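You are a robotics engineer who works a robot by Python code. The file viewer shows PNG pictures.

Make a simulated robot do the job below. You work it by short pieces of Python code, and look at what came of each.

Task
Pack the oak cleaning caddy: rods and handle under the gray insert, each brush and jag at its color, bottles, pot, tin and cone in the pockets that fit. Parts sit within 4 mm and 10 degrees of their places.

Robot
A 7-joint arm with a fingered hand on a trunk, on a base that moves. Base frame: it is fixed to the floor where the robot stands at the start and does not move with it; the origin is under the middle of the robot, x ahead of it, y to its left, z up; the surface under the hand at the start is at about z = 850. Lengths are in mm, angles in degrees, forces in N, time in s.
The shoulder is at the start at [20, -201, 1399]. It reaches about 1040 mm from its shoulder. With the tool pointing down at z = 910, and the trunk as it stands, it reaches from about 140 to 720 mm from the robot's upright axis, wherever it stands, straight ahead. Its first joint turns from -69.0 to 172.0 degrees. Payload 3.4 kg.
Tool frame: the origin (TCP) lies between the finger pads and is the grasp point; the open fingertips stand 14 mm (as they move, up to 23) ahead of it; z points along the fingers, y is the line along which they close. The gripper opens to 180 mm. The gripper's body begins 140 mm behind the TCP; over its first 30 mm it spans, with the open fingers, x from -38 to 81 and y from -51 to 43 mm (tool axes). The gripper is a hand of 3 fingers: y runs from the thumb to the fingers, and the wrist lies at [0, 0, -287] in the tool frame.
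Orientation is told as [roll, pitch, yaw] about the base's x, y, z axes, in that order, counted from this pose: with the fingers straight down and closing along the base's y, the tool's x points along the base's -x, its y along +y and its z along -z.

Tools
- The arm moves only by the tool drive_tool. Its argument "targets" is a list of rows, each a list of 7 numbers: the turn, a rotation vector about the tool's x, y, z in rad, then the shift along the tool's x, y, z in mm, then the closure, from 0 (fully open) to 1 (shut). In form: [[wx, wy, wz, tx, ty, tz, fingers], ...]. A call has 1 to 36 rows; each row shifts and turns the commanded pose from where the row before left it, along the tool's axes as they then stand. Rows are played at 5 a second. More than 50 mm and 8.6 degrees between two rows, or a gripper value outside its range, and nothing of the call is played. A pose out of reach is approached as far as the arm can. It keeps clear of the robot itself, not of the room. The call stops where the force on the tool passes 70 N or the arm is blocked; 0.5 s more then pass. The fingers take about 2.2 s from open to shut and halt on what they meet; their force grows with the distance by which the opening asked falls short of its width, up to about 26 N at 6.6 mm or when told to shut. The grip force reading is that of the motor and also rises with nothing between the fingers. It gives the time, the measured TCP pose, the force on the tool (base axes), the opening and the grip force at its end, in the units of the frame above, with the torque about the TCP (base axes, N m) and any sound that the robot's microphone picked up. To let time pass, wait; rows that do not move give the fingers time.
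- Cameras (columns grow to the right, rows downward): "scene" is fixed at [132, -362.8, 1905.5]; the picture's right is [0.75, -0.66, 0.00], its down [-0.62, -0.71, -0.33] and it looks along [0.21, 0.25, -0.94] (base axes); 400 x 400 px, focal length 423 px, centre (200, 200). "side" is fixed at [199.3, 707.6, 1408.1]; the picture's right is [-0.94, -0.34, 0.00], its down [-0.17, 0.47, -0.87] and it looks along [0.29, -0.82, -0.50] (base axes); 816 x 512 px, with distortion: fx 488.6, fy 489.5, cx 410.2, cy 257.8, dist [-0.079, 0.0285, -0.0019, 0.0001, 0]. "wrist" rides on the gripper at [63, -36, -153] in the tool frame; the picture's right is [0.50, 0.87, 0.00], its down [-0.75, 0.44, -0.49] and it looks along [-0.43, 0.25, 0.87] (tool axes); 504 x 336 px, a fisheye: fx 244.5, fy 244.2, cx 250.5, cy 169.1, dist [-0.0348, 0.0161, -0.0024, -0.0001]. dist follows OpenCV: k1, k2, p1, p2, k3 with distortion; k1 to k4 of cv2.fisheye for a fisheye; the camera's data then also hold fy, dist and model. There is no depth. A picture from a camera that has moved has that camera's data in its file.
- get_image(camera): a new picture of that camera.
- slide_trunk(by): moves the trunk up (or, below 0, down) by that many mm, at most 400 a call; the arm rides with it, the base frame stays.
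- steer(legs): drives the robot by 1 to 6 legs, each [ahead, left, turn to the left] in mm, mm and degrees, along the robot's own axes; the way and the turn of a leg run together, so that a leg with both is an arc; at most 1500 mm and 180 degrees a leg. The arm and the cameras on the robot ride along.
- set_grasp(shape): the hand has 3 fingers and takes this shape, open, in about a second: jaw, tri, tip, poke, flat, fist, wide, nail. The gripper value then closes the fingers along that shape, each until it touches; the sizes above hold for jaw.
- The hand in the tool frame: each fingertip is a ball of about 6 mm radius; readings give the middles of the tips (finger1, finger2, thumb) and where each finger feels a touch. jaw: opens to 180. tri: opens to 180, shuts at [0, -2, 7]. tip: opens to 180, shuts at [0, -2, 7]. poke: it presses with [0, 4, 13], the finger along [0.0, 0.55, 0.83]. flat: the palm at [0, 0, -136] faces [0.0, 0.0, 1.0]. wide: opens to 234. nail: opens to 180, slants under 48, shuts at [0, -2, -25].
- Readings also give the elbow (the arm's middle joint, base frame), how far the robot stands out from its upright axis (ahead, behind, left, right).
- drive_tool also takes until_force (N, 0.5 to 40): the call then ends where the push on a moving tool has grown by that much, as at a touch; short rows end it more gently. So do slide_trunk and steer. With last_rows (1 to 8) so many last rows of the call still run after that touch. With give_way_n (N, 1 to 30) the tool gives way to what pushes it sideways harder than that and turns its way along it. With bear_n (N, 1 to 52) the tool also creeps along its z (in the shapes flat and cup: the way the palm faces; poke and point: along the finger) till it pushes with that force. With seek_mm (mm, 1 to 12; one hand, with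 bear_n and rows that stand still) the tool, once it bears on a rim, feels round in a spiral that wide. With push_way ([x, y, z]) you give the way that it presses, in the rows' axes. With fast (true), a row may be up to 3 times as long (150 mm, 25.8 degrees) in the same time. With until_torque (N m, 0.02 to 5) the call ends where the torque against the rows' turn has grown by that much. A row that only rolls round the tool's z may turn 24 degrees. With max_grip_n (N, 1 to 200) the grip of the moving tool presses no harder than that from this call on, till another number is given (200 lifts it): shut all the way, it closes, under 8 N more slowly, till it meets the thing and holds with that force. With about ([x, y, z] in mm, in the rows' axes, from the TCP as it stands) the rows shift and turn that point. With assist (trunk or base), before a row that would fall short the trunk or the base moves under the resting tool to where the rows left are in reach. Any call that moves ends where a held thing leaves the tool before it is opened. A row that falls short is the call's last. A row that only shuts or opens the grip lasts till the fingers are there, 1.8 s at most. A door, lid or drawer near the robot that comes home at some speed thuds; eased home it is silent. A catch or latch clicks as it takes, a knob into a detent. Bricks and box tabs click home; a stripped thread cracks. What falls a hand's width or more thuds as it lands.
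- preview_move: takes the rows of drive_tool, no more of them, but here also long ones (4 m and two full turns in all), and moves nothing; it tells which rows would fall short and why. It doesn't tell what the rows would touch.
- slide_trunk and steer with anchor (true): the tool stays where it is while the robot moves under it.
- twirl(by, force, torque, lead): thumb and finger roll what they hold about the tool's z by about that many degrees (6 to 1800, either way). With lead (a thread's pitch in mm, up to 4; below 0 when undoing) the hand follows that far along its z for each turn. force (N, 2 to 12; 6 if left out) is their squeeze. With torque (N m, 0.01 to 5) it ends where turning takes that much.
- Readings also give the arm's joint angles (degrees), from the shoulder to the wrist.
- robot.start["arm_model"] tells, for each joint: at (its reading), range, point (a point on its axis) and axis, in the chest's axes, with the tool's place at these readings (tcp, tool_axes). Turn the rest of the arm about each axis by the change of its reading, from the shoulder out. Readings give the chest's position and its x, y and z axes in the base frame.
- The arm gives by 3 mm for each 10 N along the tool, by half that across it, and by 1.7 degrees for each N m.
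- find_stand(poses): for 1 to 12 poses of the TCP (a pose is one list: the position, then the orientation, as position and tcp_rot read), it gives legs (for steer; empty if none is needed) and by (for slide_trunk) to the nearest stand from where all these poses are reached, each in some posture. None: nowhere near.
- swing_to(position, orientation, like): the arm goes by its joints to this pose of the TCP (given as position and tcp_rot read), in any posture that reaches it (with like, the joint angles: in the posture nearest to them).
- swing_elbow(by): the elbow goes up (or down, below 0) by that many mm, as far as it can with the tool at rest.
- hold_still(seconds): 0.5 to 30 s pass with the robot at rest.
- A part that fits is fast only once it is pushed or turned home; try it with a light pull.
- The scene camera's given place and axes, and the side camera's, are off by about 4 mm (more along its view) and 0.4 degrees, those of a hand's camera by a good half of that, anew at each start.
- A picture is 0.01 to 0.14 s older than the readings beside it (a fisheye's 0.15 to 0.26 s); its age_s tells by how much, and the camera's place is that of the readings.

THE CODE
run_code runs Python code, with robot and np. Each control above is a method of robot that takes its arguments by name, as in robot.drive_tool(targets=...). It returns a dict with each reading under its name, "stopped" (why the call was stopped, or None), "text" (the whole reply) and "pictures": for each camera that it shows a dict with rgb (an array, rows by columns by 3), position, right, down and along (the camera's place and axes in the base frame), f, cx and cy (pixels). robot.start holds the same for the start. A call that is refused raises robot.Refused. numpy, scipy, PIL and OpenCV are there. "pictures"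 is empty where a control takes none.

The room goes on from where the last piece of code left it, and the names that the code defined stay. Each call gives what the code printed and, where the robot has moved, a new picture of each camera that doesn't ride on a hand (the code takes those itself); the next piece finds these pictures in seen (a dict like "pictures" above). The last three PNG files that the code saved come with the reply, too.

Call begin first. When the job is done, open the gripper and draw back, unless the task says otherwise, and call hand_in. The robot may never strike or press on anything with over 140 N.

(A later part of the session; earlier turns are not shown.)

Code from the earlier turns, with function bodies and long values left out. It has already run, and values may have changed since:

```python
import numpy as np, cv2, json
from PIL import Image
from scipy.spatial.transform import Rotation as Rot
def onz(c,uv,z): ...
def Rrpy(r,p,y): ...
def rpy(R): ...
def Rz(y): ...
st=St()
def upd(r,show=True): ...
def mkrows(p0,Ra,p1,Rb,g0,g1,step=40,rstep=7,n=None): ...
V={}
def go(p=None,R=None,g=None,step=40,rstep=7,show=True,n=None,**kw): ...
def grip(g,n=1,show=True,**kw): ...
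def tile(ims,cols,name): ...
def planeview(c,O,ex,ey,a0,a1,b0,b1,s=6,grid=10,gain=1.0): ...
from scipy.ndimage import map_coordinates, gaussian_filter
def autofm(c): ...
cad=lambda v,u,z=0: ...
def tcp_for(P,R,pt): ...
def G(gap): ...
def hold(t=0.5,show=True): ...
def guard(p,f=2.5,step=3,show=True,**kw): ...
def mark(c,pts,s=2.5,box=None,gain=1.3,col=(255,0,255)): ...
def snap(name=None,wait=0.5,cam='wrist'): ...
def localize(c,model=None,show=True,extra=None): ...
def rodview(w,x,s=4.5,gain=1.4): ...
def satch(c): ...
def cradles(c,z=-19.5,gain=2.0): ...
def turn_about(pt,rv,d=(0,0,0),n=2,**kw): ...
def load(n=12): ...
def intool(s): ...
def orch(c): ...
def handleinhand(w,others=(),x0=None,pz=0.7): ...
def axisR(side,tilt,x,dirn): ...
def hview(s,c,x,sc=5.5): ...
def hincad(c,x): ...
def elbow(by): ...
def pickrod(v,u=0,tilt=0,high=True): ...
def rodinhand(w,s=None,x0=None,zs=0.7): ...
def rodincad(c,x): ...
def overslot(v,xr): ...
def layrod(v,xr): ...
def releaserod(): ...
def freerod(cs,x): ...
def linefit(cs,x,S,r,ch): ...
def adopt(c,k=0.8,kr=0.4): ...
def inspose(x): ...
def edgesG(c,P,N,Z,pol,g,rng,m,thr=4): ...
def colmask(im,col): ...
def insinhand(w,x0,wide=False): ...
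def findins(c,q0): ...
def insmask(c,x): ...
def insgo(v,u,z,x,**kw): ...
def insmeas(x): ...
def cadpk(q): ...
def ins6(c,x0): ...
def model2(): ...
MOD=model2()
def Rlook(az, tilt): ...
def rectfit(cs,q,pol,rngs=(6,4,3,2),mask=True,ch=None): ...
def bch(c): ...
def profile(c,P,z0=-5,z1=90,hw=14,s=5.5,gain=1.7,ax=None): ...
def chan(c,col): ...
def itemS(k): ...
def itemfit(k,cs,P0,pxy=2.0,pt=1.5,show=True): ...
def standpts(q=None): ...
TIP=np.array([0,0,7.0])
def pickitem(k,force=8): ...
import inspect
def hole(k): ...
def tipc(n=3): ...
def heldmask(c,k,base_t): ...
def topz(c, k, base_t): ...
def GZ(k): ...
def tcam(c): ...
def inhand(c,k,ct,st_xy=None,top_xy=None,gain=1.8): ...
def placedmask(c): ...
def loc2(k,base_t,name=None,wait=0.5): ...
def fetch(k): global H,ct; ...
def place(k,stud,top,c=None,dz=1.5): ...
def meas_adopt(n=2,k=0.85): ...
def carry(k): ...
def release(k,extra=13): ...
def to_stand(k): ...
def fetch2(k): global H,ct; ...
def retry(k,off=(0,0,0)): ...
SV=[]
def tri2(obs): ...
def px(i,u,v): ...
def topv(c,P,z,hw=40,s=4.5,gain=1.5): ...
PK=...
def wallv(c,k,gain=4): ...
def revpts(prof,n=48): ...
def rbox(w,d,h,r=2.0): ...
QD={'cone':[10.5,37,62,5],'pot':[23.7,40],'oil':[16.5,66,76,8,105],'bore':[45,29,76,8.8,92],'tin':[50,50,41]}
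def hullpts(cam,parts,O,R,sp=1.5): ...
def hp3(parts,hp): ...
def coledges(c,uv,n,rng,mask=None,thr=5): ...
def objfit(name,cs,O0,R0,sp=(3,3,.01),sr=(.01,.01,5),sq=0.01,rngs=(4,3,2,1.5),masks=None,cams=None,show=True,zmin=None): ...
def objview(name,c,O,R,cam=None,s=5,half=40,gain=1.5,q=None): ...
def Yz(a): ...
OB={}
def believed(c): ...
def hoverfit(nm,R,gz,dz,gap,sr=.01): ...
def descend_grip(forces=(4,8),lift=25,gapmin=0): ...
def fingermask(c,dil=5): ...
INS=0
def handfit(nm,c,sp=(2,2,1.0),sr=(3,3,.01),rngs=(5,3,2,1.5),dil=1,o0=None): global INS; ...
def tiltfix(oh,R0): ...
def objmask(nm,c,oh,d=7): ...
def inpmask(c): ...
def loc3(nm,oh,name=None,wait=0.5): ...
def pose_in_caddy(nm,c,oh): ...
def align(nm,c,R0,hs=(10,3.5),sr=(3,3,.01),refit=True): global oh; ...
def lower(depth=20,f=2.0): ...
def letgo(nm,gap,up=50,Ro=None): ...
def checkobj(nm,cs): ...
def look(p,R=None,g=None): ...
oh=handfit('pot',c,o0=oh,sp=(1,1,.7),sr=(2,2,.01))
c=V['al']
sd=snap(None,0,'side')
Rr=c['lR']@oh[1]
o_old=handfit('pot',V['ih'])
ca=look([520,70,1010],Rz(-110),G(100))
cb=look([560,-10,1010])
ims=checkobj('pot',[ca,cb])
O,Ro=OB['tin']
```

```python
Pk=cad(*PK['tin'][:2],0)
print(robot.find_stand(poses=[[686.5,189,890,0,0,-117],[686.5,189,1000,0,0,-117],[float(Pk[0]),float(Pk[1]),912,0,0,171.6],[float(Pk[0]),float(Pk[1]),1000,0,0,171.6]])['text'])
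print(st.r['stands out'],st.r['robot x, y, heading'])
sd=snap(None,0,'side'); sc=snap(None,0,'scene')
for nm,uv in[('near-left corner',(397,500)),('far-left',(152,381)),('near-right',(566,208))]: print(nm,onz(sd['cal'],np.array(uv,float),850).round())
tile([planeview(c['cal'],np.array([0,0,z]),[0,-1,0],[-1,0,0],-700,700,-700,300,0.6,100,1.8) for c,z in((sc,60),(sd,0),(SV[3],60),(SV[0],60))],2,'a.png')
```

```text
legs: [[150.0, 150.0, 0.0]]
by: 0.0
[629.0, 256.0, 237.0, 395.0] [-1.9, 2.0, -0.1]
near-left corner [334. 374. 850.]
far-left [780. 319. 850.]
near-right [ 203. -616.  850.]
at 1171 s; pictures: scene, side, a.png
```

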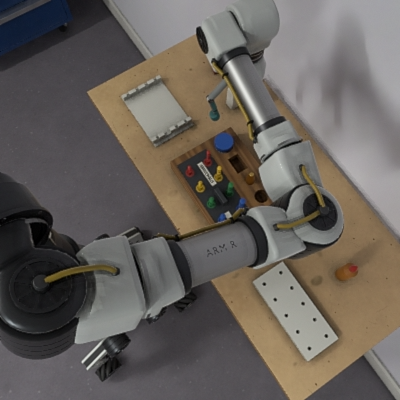

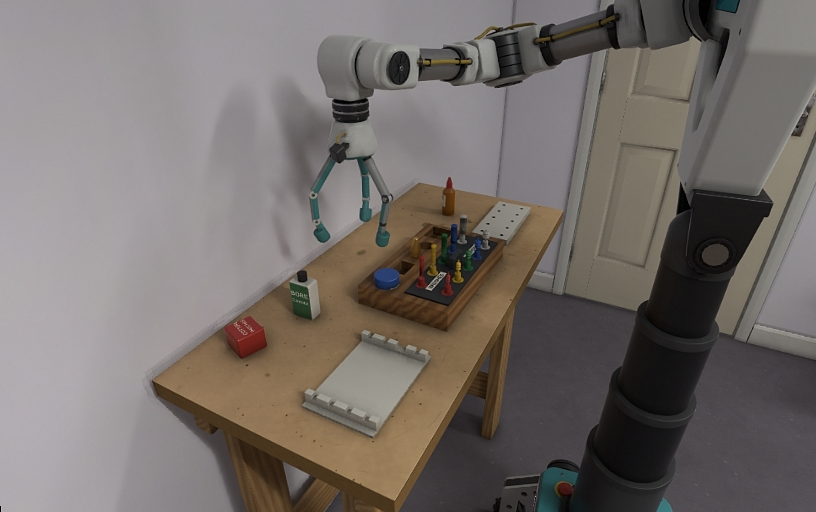

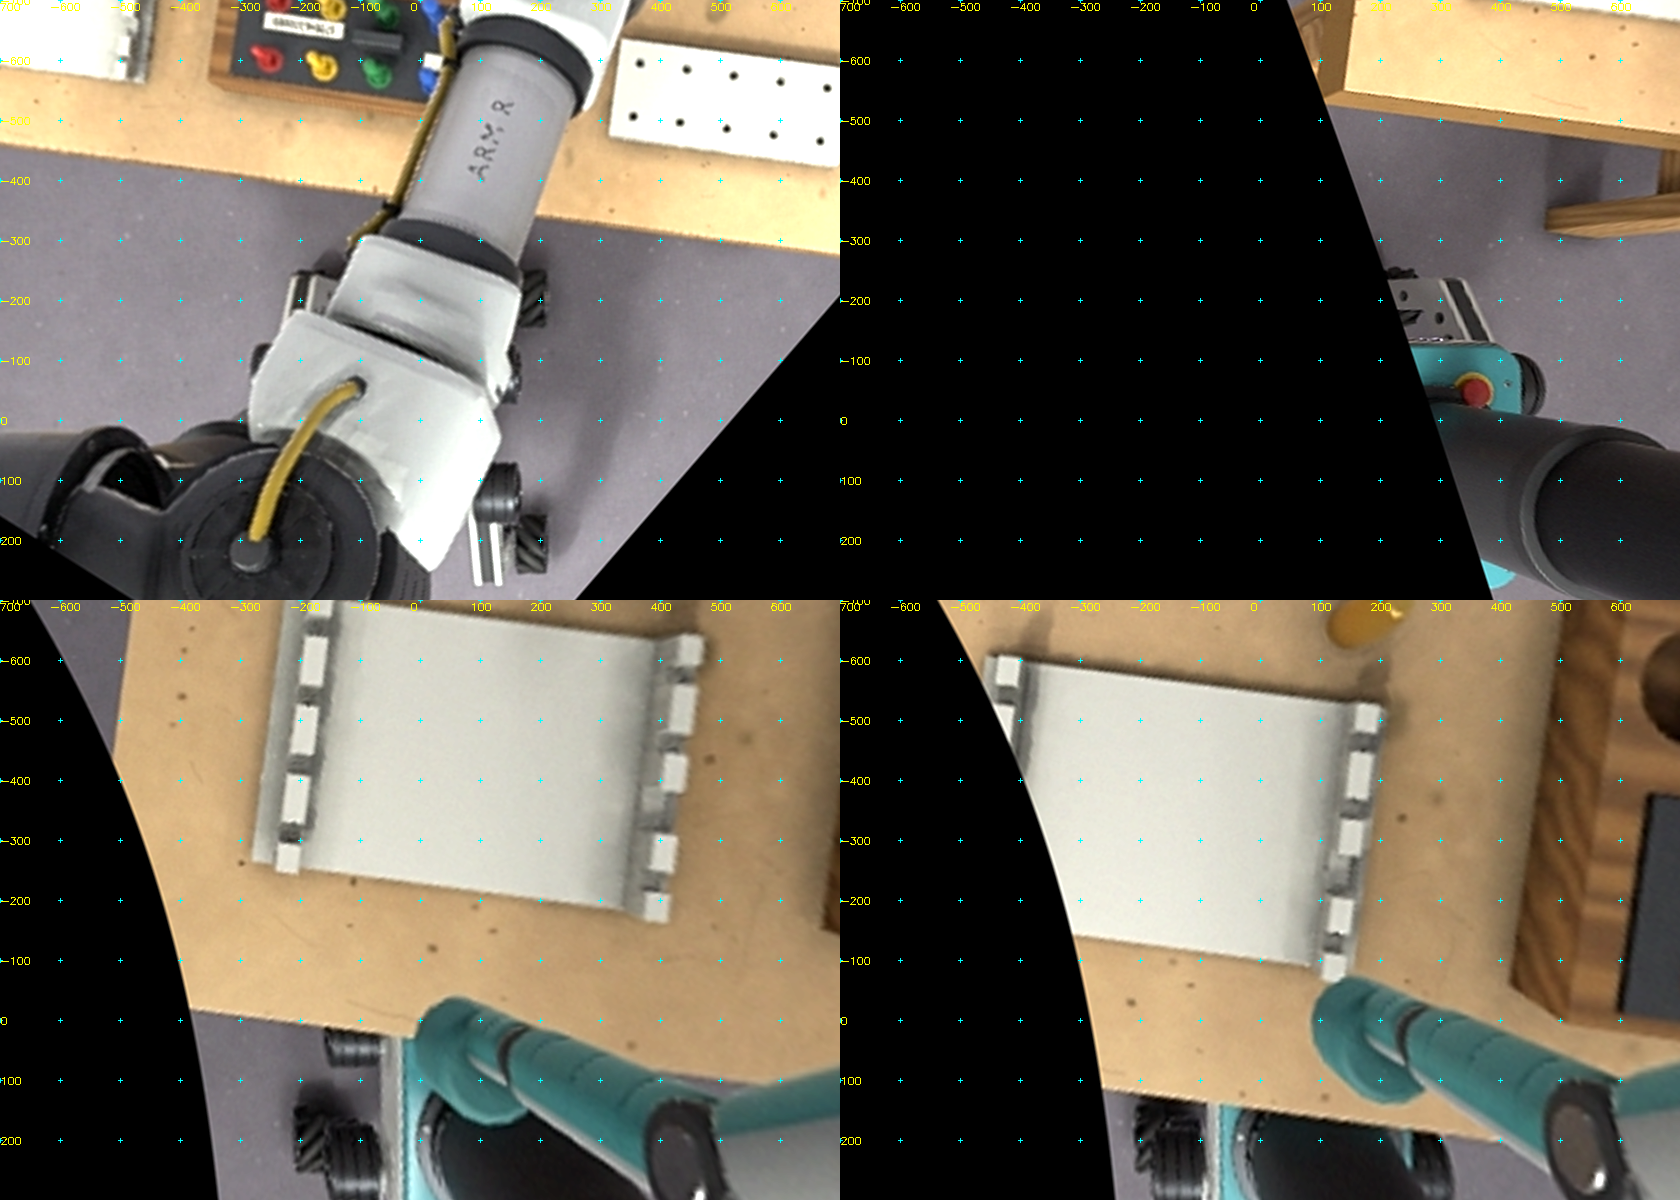

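```python
go([510,-20,1025],Rz(-117),show=False)
r=upd(robot.steer(legs=[[30,200,0]]))
print(r['robot x, y, heading'],r['stopped'])
def resync_full(n=3):
    rs=[hold(0.5,False) for i in range(n)]
    st.cp=np.mean([r['position'] for r in rs],0); st.cR=Rrpy(*np.mean([r['tcp_rot'] for r in rs],0)) if len(inspect.signature(Rrpy).parameters)>1 else Rrpy(np.mean([r['tcp_rot'] for r in rs],0))
resync_full(); print(st.cp,rpy(st.cR))
c=snap('aft'); localize(c,MOD,extra=placedmask(c)|inpmask(c))
Image.fromarray(mark(c,MOD[0][::2],2.5)).save('a.png')
```

```text
t 1173.2 p [541.6, 167.2, 1024.4] rot [-0.3, 0.2, -117.1] res [ 31.6 187.2  -0.6   0.3   0.2  -0.1] F [0.1, -0.2, -0.5] gap 99.9 gf 0.1  
[30.0, 194.5, -0.1] None
[ 541.5         174.03333333 1024.83333333] [   0.03333333   -0.2        -117.1       ]
loc n 34 true-cmd [ 0.16 -0.2   0.58] [-0.06 -0.06  0.07] med 0.43
at 1175 s; pictures: scene, side, a.png
```

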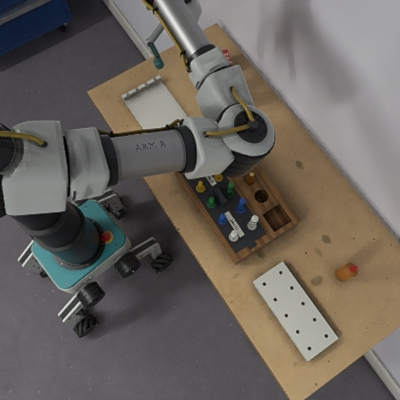

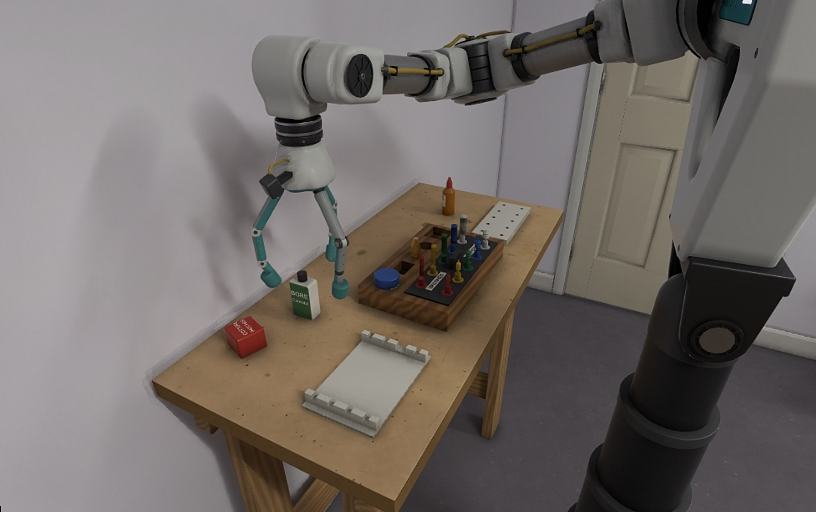

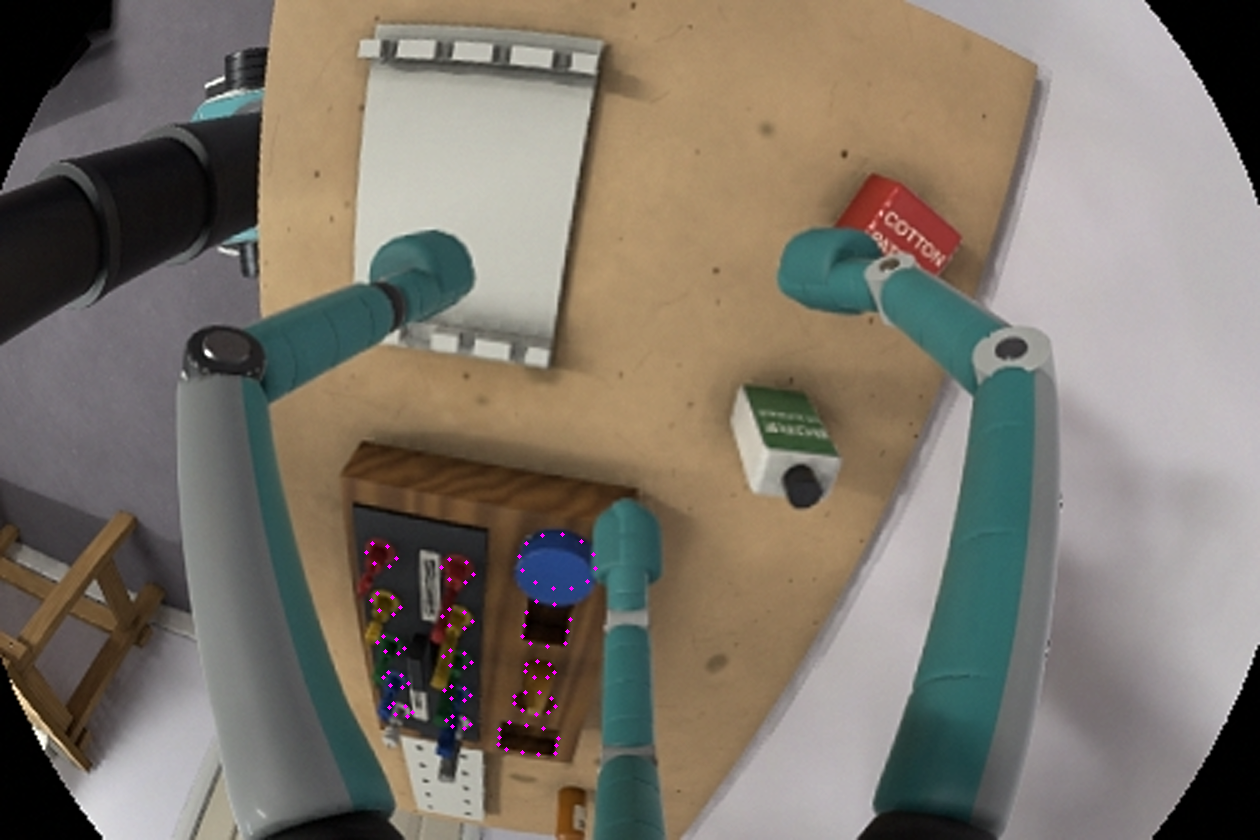

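```python
st.cR=Rz(-117.1); adopt(c,0.5,0.0)
O,Ro=OB['tin']
go([620,190,985],Rz(-117),g=G(76),show=False)
guard([686.5,189,975],3,5)
ims=hoverfit('tin',Rz(-117),32,45,76,sr=3); print(st.r['joint angles'],st.r['elbow'])
tile(ims,2,'a.png')
```

```text
guard free cp [686.5 189.  975. ] left 0.0 F [-0.7, 0.0, 0.7] touch None
tin O [687.8  187.86 850.  ] dR [ 0.   -0.   -1.36] yaw -28.34 q [49.75 50.38 41.07] [140] med 0.43
shift [ 1.34 -1.09  0.  ]
[67.7, 11.4, -80.9, 69.0, 67.8, -86.3, 83.7] [405.4, -50.6, 1259.0]
at 1182 s; pictures: scene, side, a.png
```

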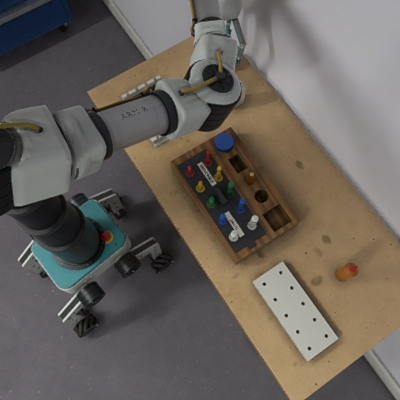

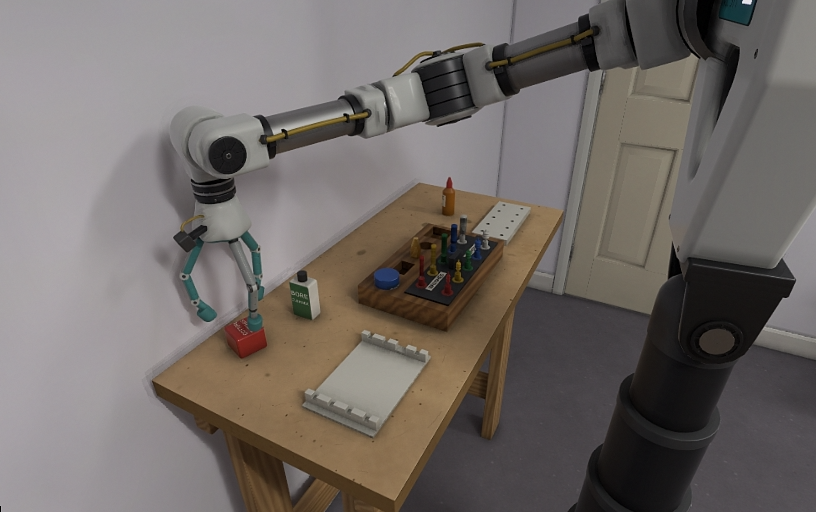

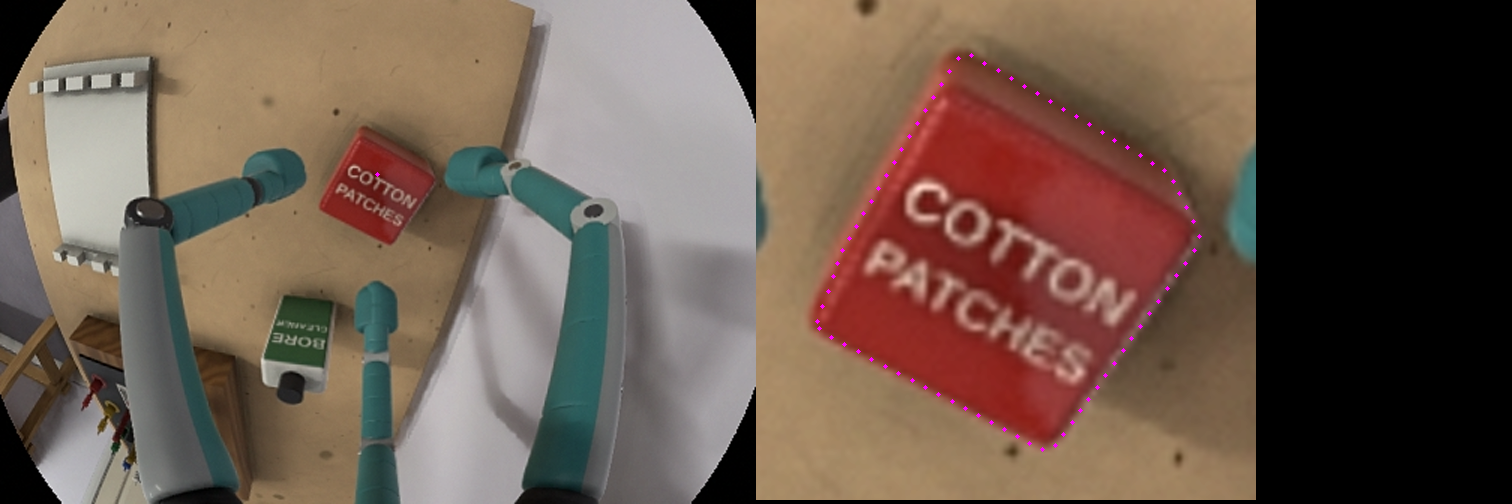

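```python
def withchan(c,col,gain=3):
    d=dict(c); ch=chan(c,col)*gain; d['rgb']=np.dstack([ch,ch*0,ch*0]); d.pop('_lab',None); d['_lab']=d['rgb']; return d
def redc(c):
    im=gaussian_filter(c['rgb'].astype(float),(.4,.4,0)); ch=np.clip(100*(im[...,0]-1.25*im[...,1])/(im.mean(-1)+15),-20,45)*3
    d=dict(c); d['rgb']=np.dstack([ch,ch*0,ch*0]); d['_lab']=d['rgb']; return d
c=V['pk']
cs=[SV[1],SV[2],SV[3],c]
O2,R2=objfit('tin',[redc(x) for x in cs],*OB['tin'],sq=1.0,masks=[autofm(x) for x in cs]); q2=st.fit[2]
O3,R3=objfit('tin',[redc(c)],*OB['tin'],sq=1.0,masks=[autofm(c)]); q3=st.fit[2]
tile([objview('tin',c,O2,R2,q=q2,s=6,half=50),objview('tin',c,O3,R3,q=q3,s=6,half=50),topv(c,O2,891,40,7.5)],3,'a.png')
```

```text
tin O [686.56 188.85 850.  ] dR [ 0.   -0.   -0.26] yaw -27.24 q [50.69 51.2  41.8 ] [107, 83, 79, 156] med 0.2
tin O [686.59 188.93 850.  ] dR [ 0.   -0.   -0.23] yaw -27.21 q [50.53 51.25 42.04] [155] med 0.13
at 1182 s; pictures: a.png
```

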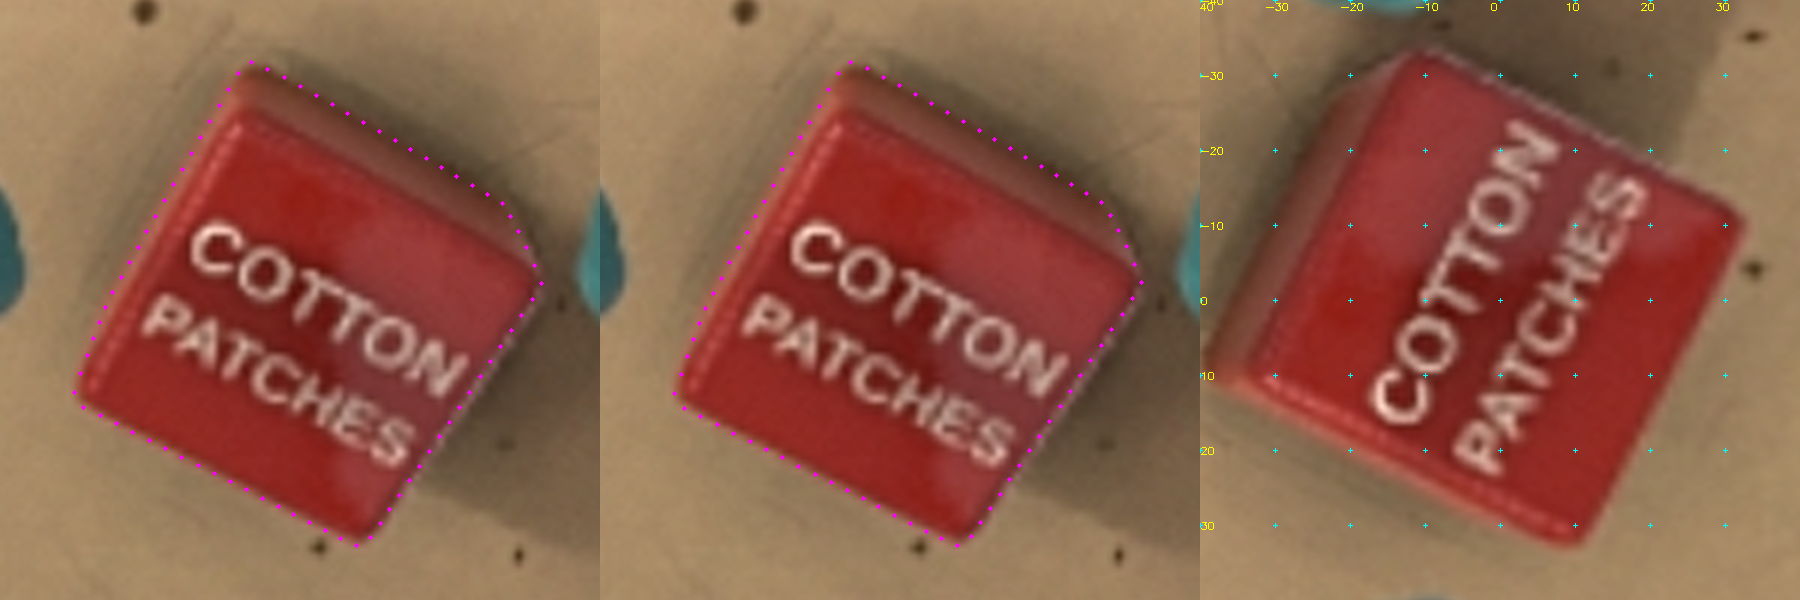

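```python
QD['tin']=[51.0,51.0,42.0]
OB['tin']=(np.array([686.8,188.7,850]),Yz(-27.2))
st.pk=('tin',*OB['tin'],Rz(-117.2),33)
go(tcp_for(OB['tin'][0]+[0,0,33],Rz(-117.2),TIP)+[0,0,40],Rz(-117.2),show=False)
ims=descend_grip((3,6,9))
tile(ims,2,'a.png')
```

```text
guard free cp [686.8 188.7 896. ] left 0.0 F [1.0, -0.3, 0.3] touch None
meas-cmd [ 0.  -0.9 -0.2]
 guard free cp [686.8 188.7 890. ] left 0.0 F [0.1, 0.0, 0.7] touch None
 hold [687.5, 188.9, 890.5] [0.0, 0.0, -117.1] F [-0.02, 0.15, 0.11] T [-0.04, 0.03, 0.0] gap 54.6 gf 2.3 tips [[32.8, 17.7, 6.6], [-29.2, 17.0, 7.1], [0.0, -32.0, 7.0]] touch [[27.1, 18.0, 7.2], [-25.7, 17.3, 7.4], [0.4, -26.8, 6.3]] 
 hold [687.5, 189.0, 890.4] [0.0, 0.0, -117.1] F [-0.26, -0.04, -0.09] T [-0.02, 0.0, -0.02] gap 54.5 gf 5.8 tips [[31.0, 18.5, 7.7], [-28.7, 16.4, 7.0], [0.3, -29.3, 6.5]] touch [[27.9, 17.9, 7.1], [-25.3, 16.5, 6.5], [-0.7, -26.3, 5.8]] 
 hold [687.5, 188.9, 890.4] [0.0, 0.0, -117.1] F [0.08, -0.21, 0.01] T [0.01, -0.01, 0.03] gap 53.7 gf 9.4 tips [[31.0, 17.4, 6.9], [-28.5, 16.7, 6.2], [0.3, -29.3, 6.5]] touch [[26.7, 17.0, 6.8], [-25.6, 16.7, 6.9], [0.5, -26.0, 6.3]]
at 1193 s; pictures: scene, side, a.png
```

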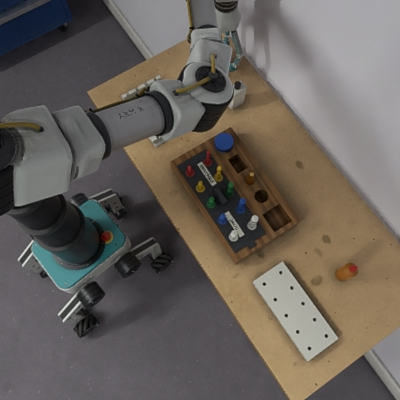

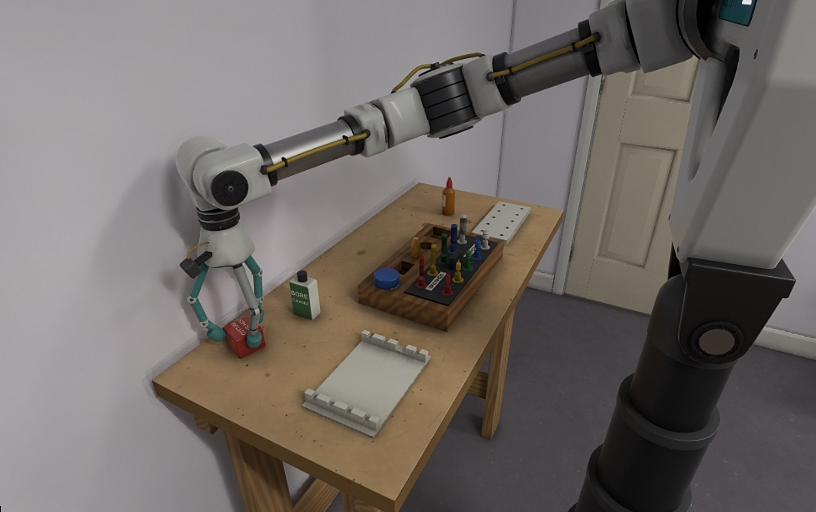

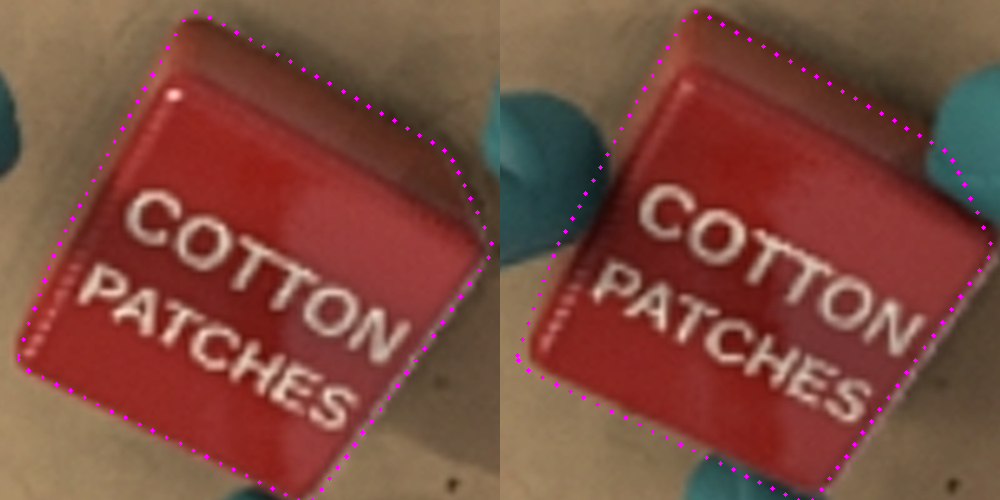

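```python
def tinfit(c,o0,**kw):
    global INS
    INS=2.0
    try: O,R=objfit('tin',[redc(c)],*o0,sp=kw.get('sp',(2,2,.7)),sr=kw.get('sr',(2,2,3)),cams=[tcam(c)],masks=[fingermask(c,3)],rngs=kw.get('rngs',(4,3,2,1.5)),show=False)
    finally: INS=0
    print('tin in hand O',O.round(2),'axis',np.degrees(R[:2,2]).round(2),'x-dir',np.degrees(np.arctan2(R[1,0],R[0,0])).round(2),'grip pt',(O+R[:,2]*33).round(2)); return O,R
oh=tinfit(V['pg1'],st.oh)
guard(st.cp+[0,0,6],5,2); load(3); hold()
c=snap('ih',0); oh1=tinfit(c,oh); hold(5.0); c2=snap('ih',0); oh2=tinfit(c2,oh1)
tile([objview('tin',c,*oh1,cam=tcam(c),s=5,half=60),objview('tin',c2,*oh2,cam=tcam(c),s=5,half=60)],2,'a.png')
```

```text
tin in hand O [ 1.71 -0.25 39.97] axis [-1.52  0.71] x-dir 89.01 grip pt [0.84 0.16 6.99]
 guard free cp [686.8 188.7 896. ] left 0.0 F [0.5, 0.0, -0.4] touch [[27.3, 17.1, 6.6], [-25.1, 16.2, 7.2], [0.4, -26.1, 5.6]]
 load F [-0.26 -0.04 -0.41] T [-0.01  -0.003  0.01 ] +- [0.017 0.005 0.012]
 hold [687.9, 189.9, 896.1] [0.0, 0.0, -117.1] F [0.12, 0.01, -0.21] T [0.02, 0.0, -0.01] gap 52.2 gf 9.0 tips [[31.3, 17.8, 6.7], [-28.4, 16.2, 6.8], [0.4, -29.4, 7.4]] touch [[27.1, 18.2, 7.2], [-25.6, 16.5, 7.3], [0.0, -25.1, 7.3]] 
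tin in hand O [ 1.9   0.52 39.98] axis [-1.83 -0.04] x-dir 89.19 grip pt [0.84 0.5  7.  ]
 hold [688.0, 189.9, 896.1] [0.0, 0.0, -117.1] F [0.03, -0.05, -0.37] T [0.0, 0.01, 0.04] gap 53.5 gf 8.9 tips [[31.3, 17.8, 6.7], [-28.4, 16.2, 6.8], [0.5, -29.7, 6.3]] touch [[26.4, 17.8, 7.1], [-24.9, 17.4, 6.7], [0.3, -25.1, 6.9]] 
tin in hand O [ 2.    0.31 39.83] axis [-2.08  0.26] x-dir 89.39 grip pt [0.81 0.46 6.85]
at 1201 s; pictures: scene, side, a.png
```

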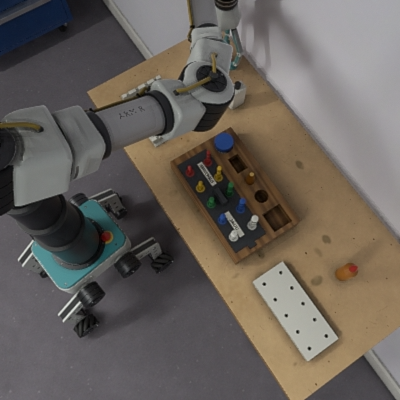

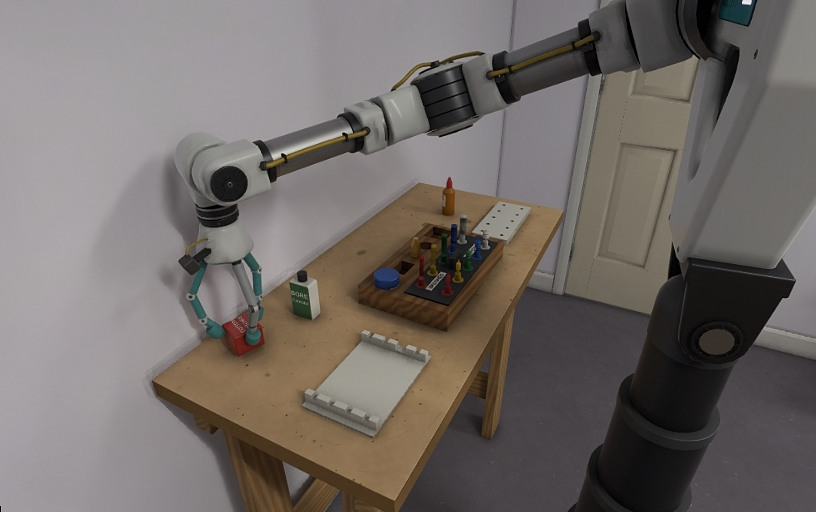

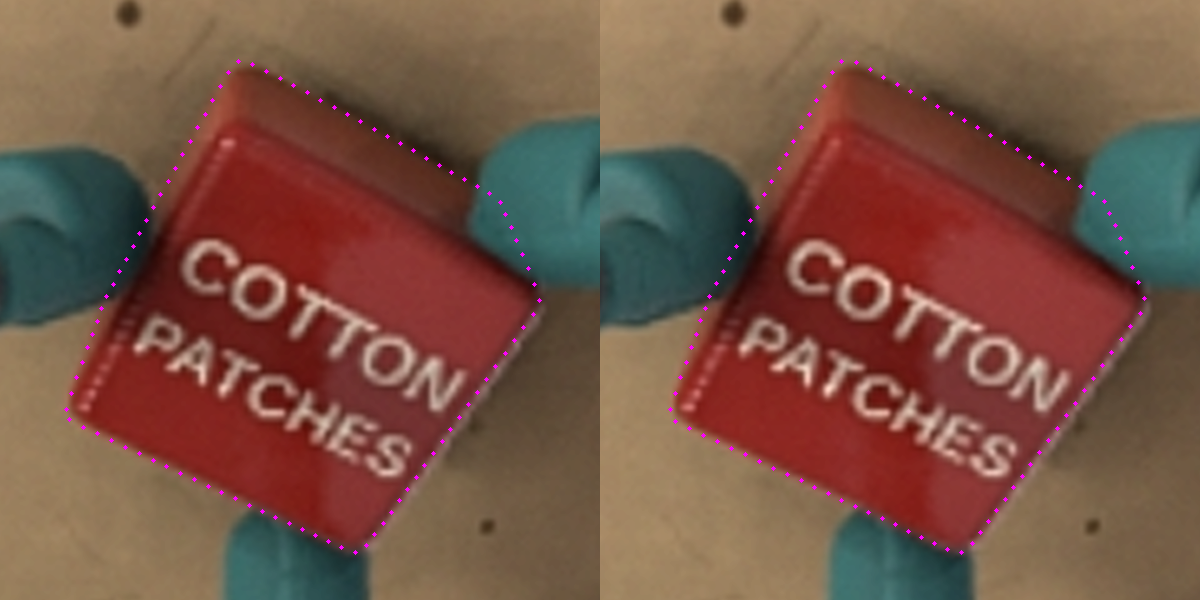

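```python
oh=oh2
guard(st.cp+[-8,0,30],4,5); go([630,195,1005],step=20,show=False); go([560,100,1010],step=25,show=False)
def Rbox(oh,yaw,k=1.0):
    Ro=oh[1]
    if k<1:
        ax=Ro[:,2]; tgt=np.array([ax[0]*k,ax[1]*k,-1.]); tgt/=np.linalg.norm(tgt); Ro=Rot.from_rotvec(np.cross(ax,tgt)).as_matrix()@Ro
    return Yz(yaw)@Ro.T
Pk=cad(*PK['tin'][:2],0); R=Rbox(oh,-98.4,0.5); print(rpy(R)); T=tcp_for(Pk,R,oh[0])
go([520,-130,1010],R,step=25,rstep=6,show=False); go([T[0]+5,T[1],1005],step=25,show=False); go(T+[0,0,22],step=12)
print(st.r['joint angles'],st.r['elbow'])
c=loc3('tin',oh,'ih2'); oh=tinfit(c,oh,sp=(1.5,1.5,.5),sr=(2,2,2)); pose_in_caddy('tin',c,oh)
sd=snap(None,0,'side')
tile([objview('tin',c,*oh,cam=tcam(c),s=5,half=60,gain=2.0),objview('tin',sd,c['lp']+c['lR']@oh[0],c['lR']@oh[1],s=12,half=25)],2,'a.png')
Image.fromarray(mark(c,MOD[0][::2],2.5)).save('b.png')
```

```text
guard free cp [678.8 188.7 926. ] left 0.0 F [-0.1, 0.1, -1.0] touch [[27.5, 18.0, 7.0], [-25.2, 17.5, 7.1], [-0.2, -25.3, 6.7]]
[  0.13183156  -1.03953616 170.99811201]
t 1212.6 p [472.2, -255.3, 958.4] rot [0.2, -1.3, 171.2] res [ 0.5  2.2  1.9 -0.   0.3  0.2] F [-0.6, 0.0, -0.3] gap 52.5 gf 8.6  {'touch': [[27.3, 17.5, 6.7], [-24.4, 18.1, 7.6], [-0.3, -24.9, 7.4]]}
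[47.6, 77.9, -65.9, 114.6, 75.3, -78.7, 135.3] [139.9, -376.3, 1331.9]
loc n 42 true-cmd [-0.64  0.82  1.44] [0.06 0.14 0.16] med 0.37
tin in hand O [ 3.47  2.51 39.57] axis [-6.08 -2.46] x-dir 88.16 grip pt [-0.03  1.09  6.78]
  base in pocket [ 0.6  -1.46 23.67] tilt [-4.88  2.6 ] yaw -88.53
at 1213 s; pictures: scene, side, a.png, b.png
```

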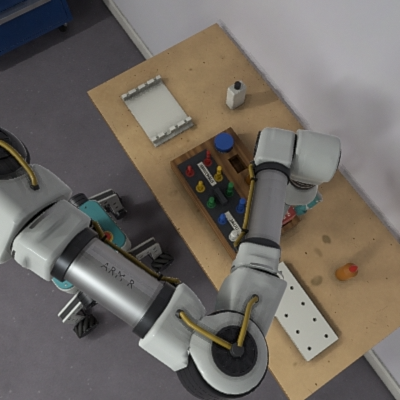

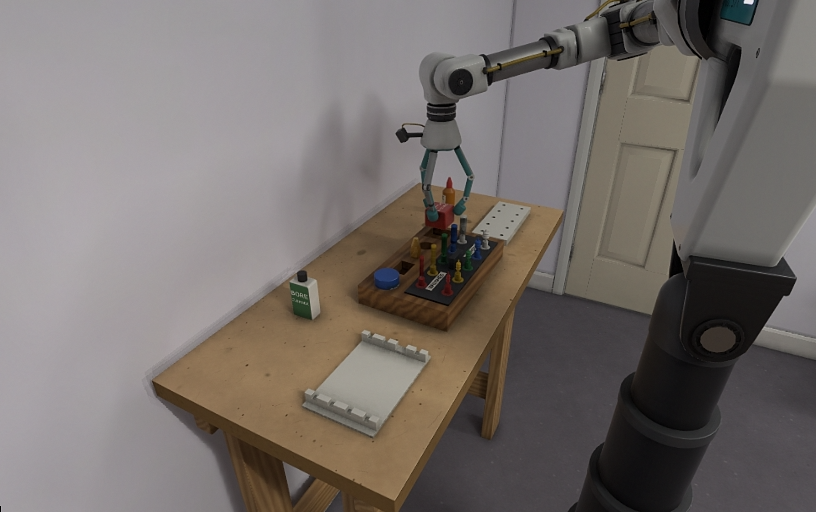

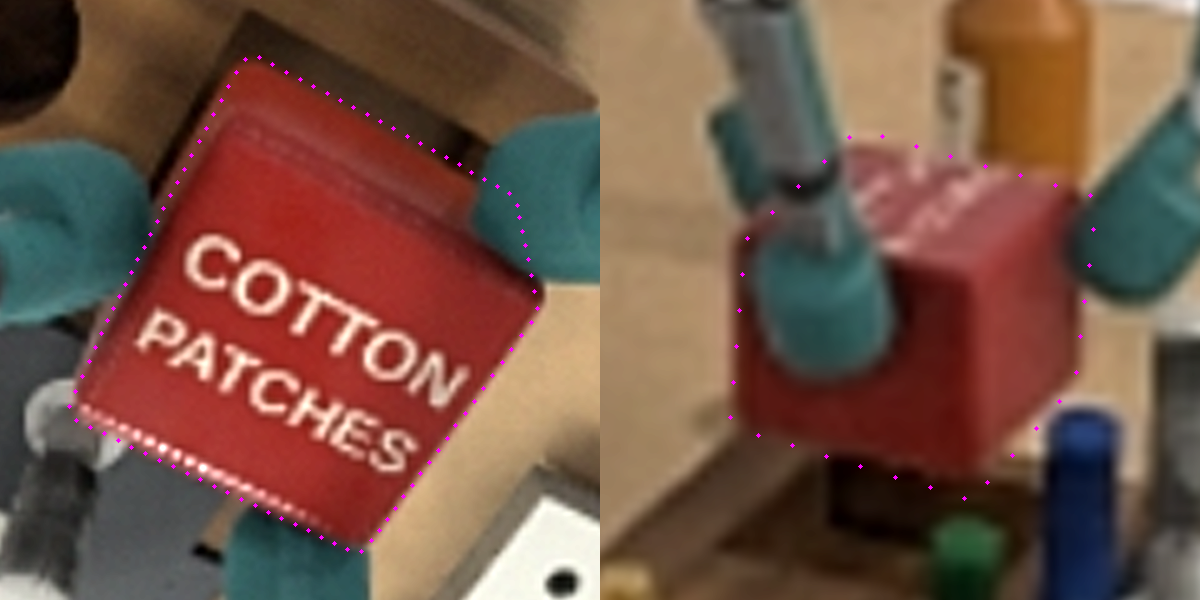

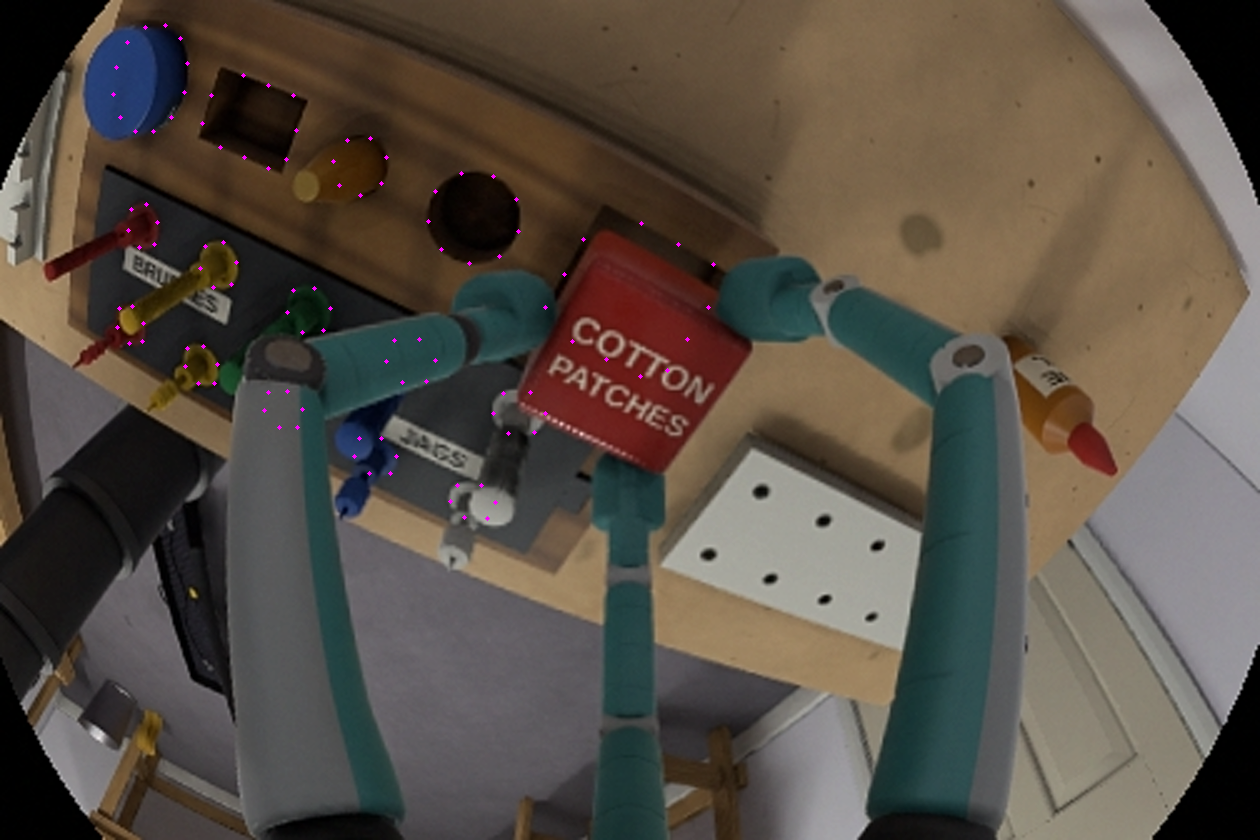

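```python
def jointfit(nm,c,sd,o0,sp=(1.5,1.5,.7),sr=(1.5,1.5,2),sq=0.01,rngs=(3,2,1.5),fc=lambda x:x):
    global INS
    cs=dict(sd['cal']); p,R=c['lp'],c['lR']; cs['position']=R.T@(cs['position']-p)
    for k in('right','down','along'): cs[k]=R.T@cs[k]
    INS=2.0
    try: O,Ro=objfit(nm,[fc(c),fc(sd)],*o0,sp=sp,sr=sr,sq=sq,cams=[tcam(c),cs],masks=[fingermask(c,3),fingermask(sd,3)],rngs=rngs)
    finally: INS=0
    print(nm,'in hand O',O.round(2),'axis',np.degrees(Ro[:2,2]).round(2),'x-dir',np.degrees(np.arctan2(Ro[1,0],Ro[0,0])).round(2))
    q=st.fit[2]
    return (O,Ro),[objview(nm,c,O,Ro,cam=tcam(c),s=7,half=55,gain=2.0,q=q),objview(nm,sd,O,Ro,cam=cs,s=14,half=25,q=q)]
o0=(np.array([0.9,0.8,39.8]),Yz(89)@np.diag([1,-1,-1.]))
print(oh2[1].round(2),o0[1].round(2))
o,ims=jointfit('tin',V['ih2'],sd,o0,sq=0.6); tile(ims,2,'a.png')
```

```text
[[ 0.01  1.   -0.04]
 [ 1.   -0.01  0.  ]
 [ 0.   -0.04 -1.  ]] [[ 0.02  1.    0.  ]
 [ 1.   -0.02  0.  ]
 [ 0.    0.   -1.  ]]
tin O [ 2.    0.72 39.32] dR [0.22 0.07 1.2 ] yaw 90.2 q [51.14 50.56 42.03] [160, 47] med 0.17
tin in hand O [ 2.    0.72 39.32] axis [-0.07  0.22] x-dir 90.2
at 1213 s; pictures: a.png
```

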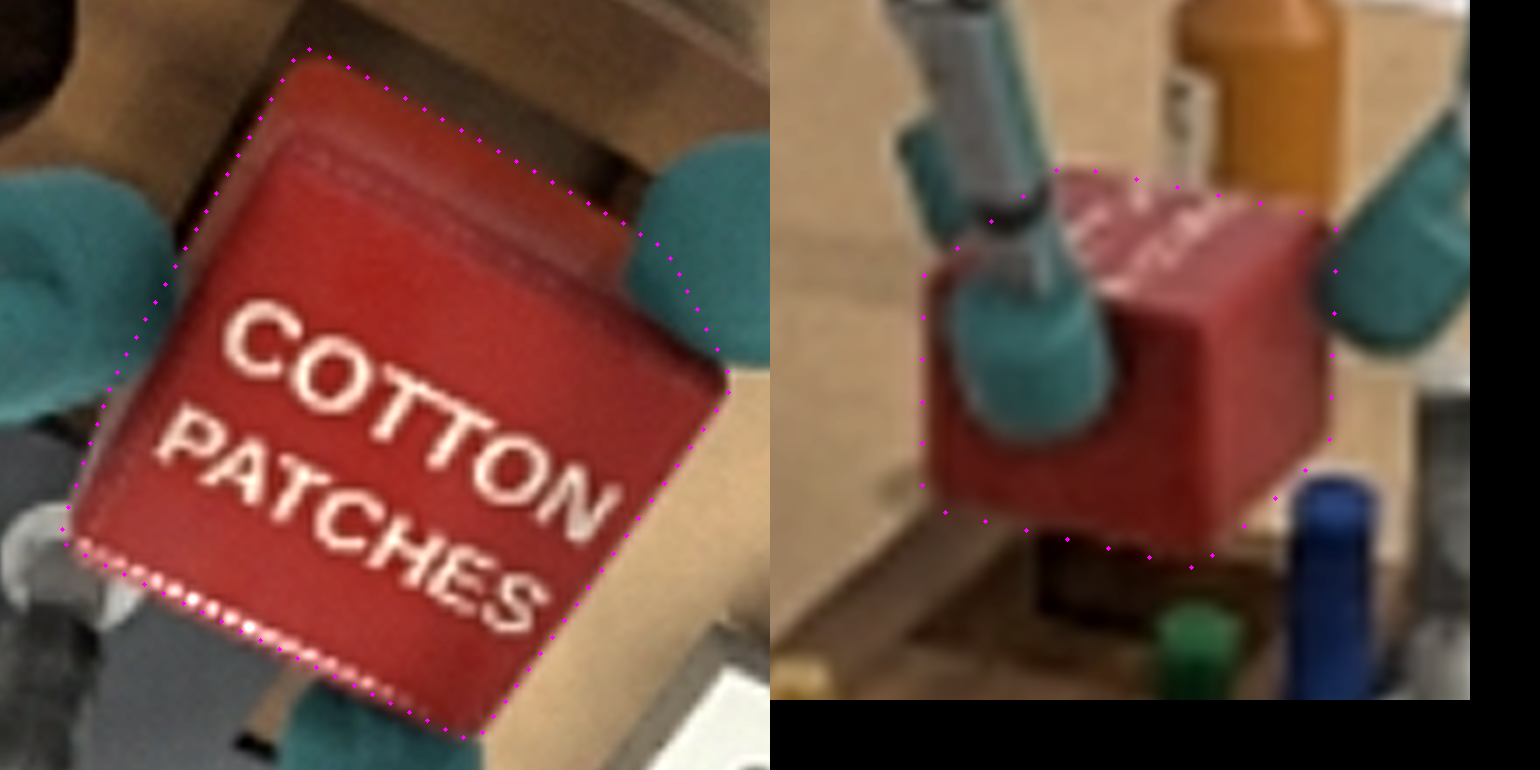

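```python
oh=(np.array([1.8,0.6,39.5]),Yz(90.0)@np.diag([1,-1,-1.]))
im=align('tin',V['ih2'],lambda oh:Rbox(oh,-98.4),refit=False)
c=V['al']; sd=snap(None,0,'side')
o,ims=jointfit('tin',c,sd,oh,sp=(.7,.7,.5),sr=(.7,.7,1),rngs=(2,1.5)); pose_in_caddy('tin',c,o)
tile(ims,2,'a.png'); Image.fromarray(mark(c,MOD[0],2.5,gain=1.8)).save('b.png')
```

```text
loc n 41 true-cmd [-0.29 -0.19  0.32] [-0.06  0.05  0.05] med 0.39
  base in pocket [-0.29 -0.28 10.32] tilt [0.04 0.07] yaw -89.94
loc n 35 true-cmd [0.6  0.03 0.05] [-0.08  0.04  0.08] med 0.31
  base in pocket [0.57 0.07 3.55] tilt [0.03 0.08] yaw -89.91
tin O [ 1.71  0.76 39.5 ] dR [ 0.21 -0.54  0.34] yaw 90.34 q [51. 51. 42.] [165, 34] med 0.18
tin in hand O [ 1.71  0.76 39.5 ] axis [0.54 0.21] x-dir 90.34
  base in pocket [ 0.48 -0.1   3.54] tilt [ 0.57 -0.12] yaw -90.25
at 1216 s; pictures: scene, side, a.png, b.png
```

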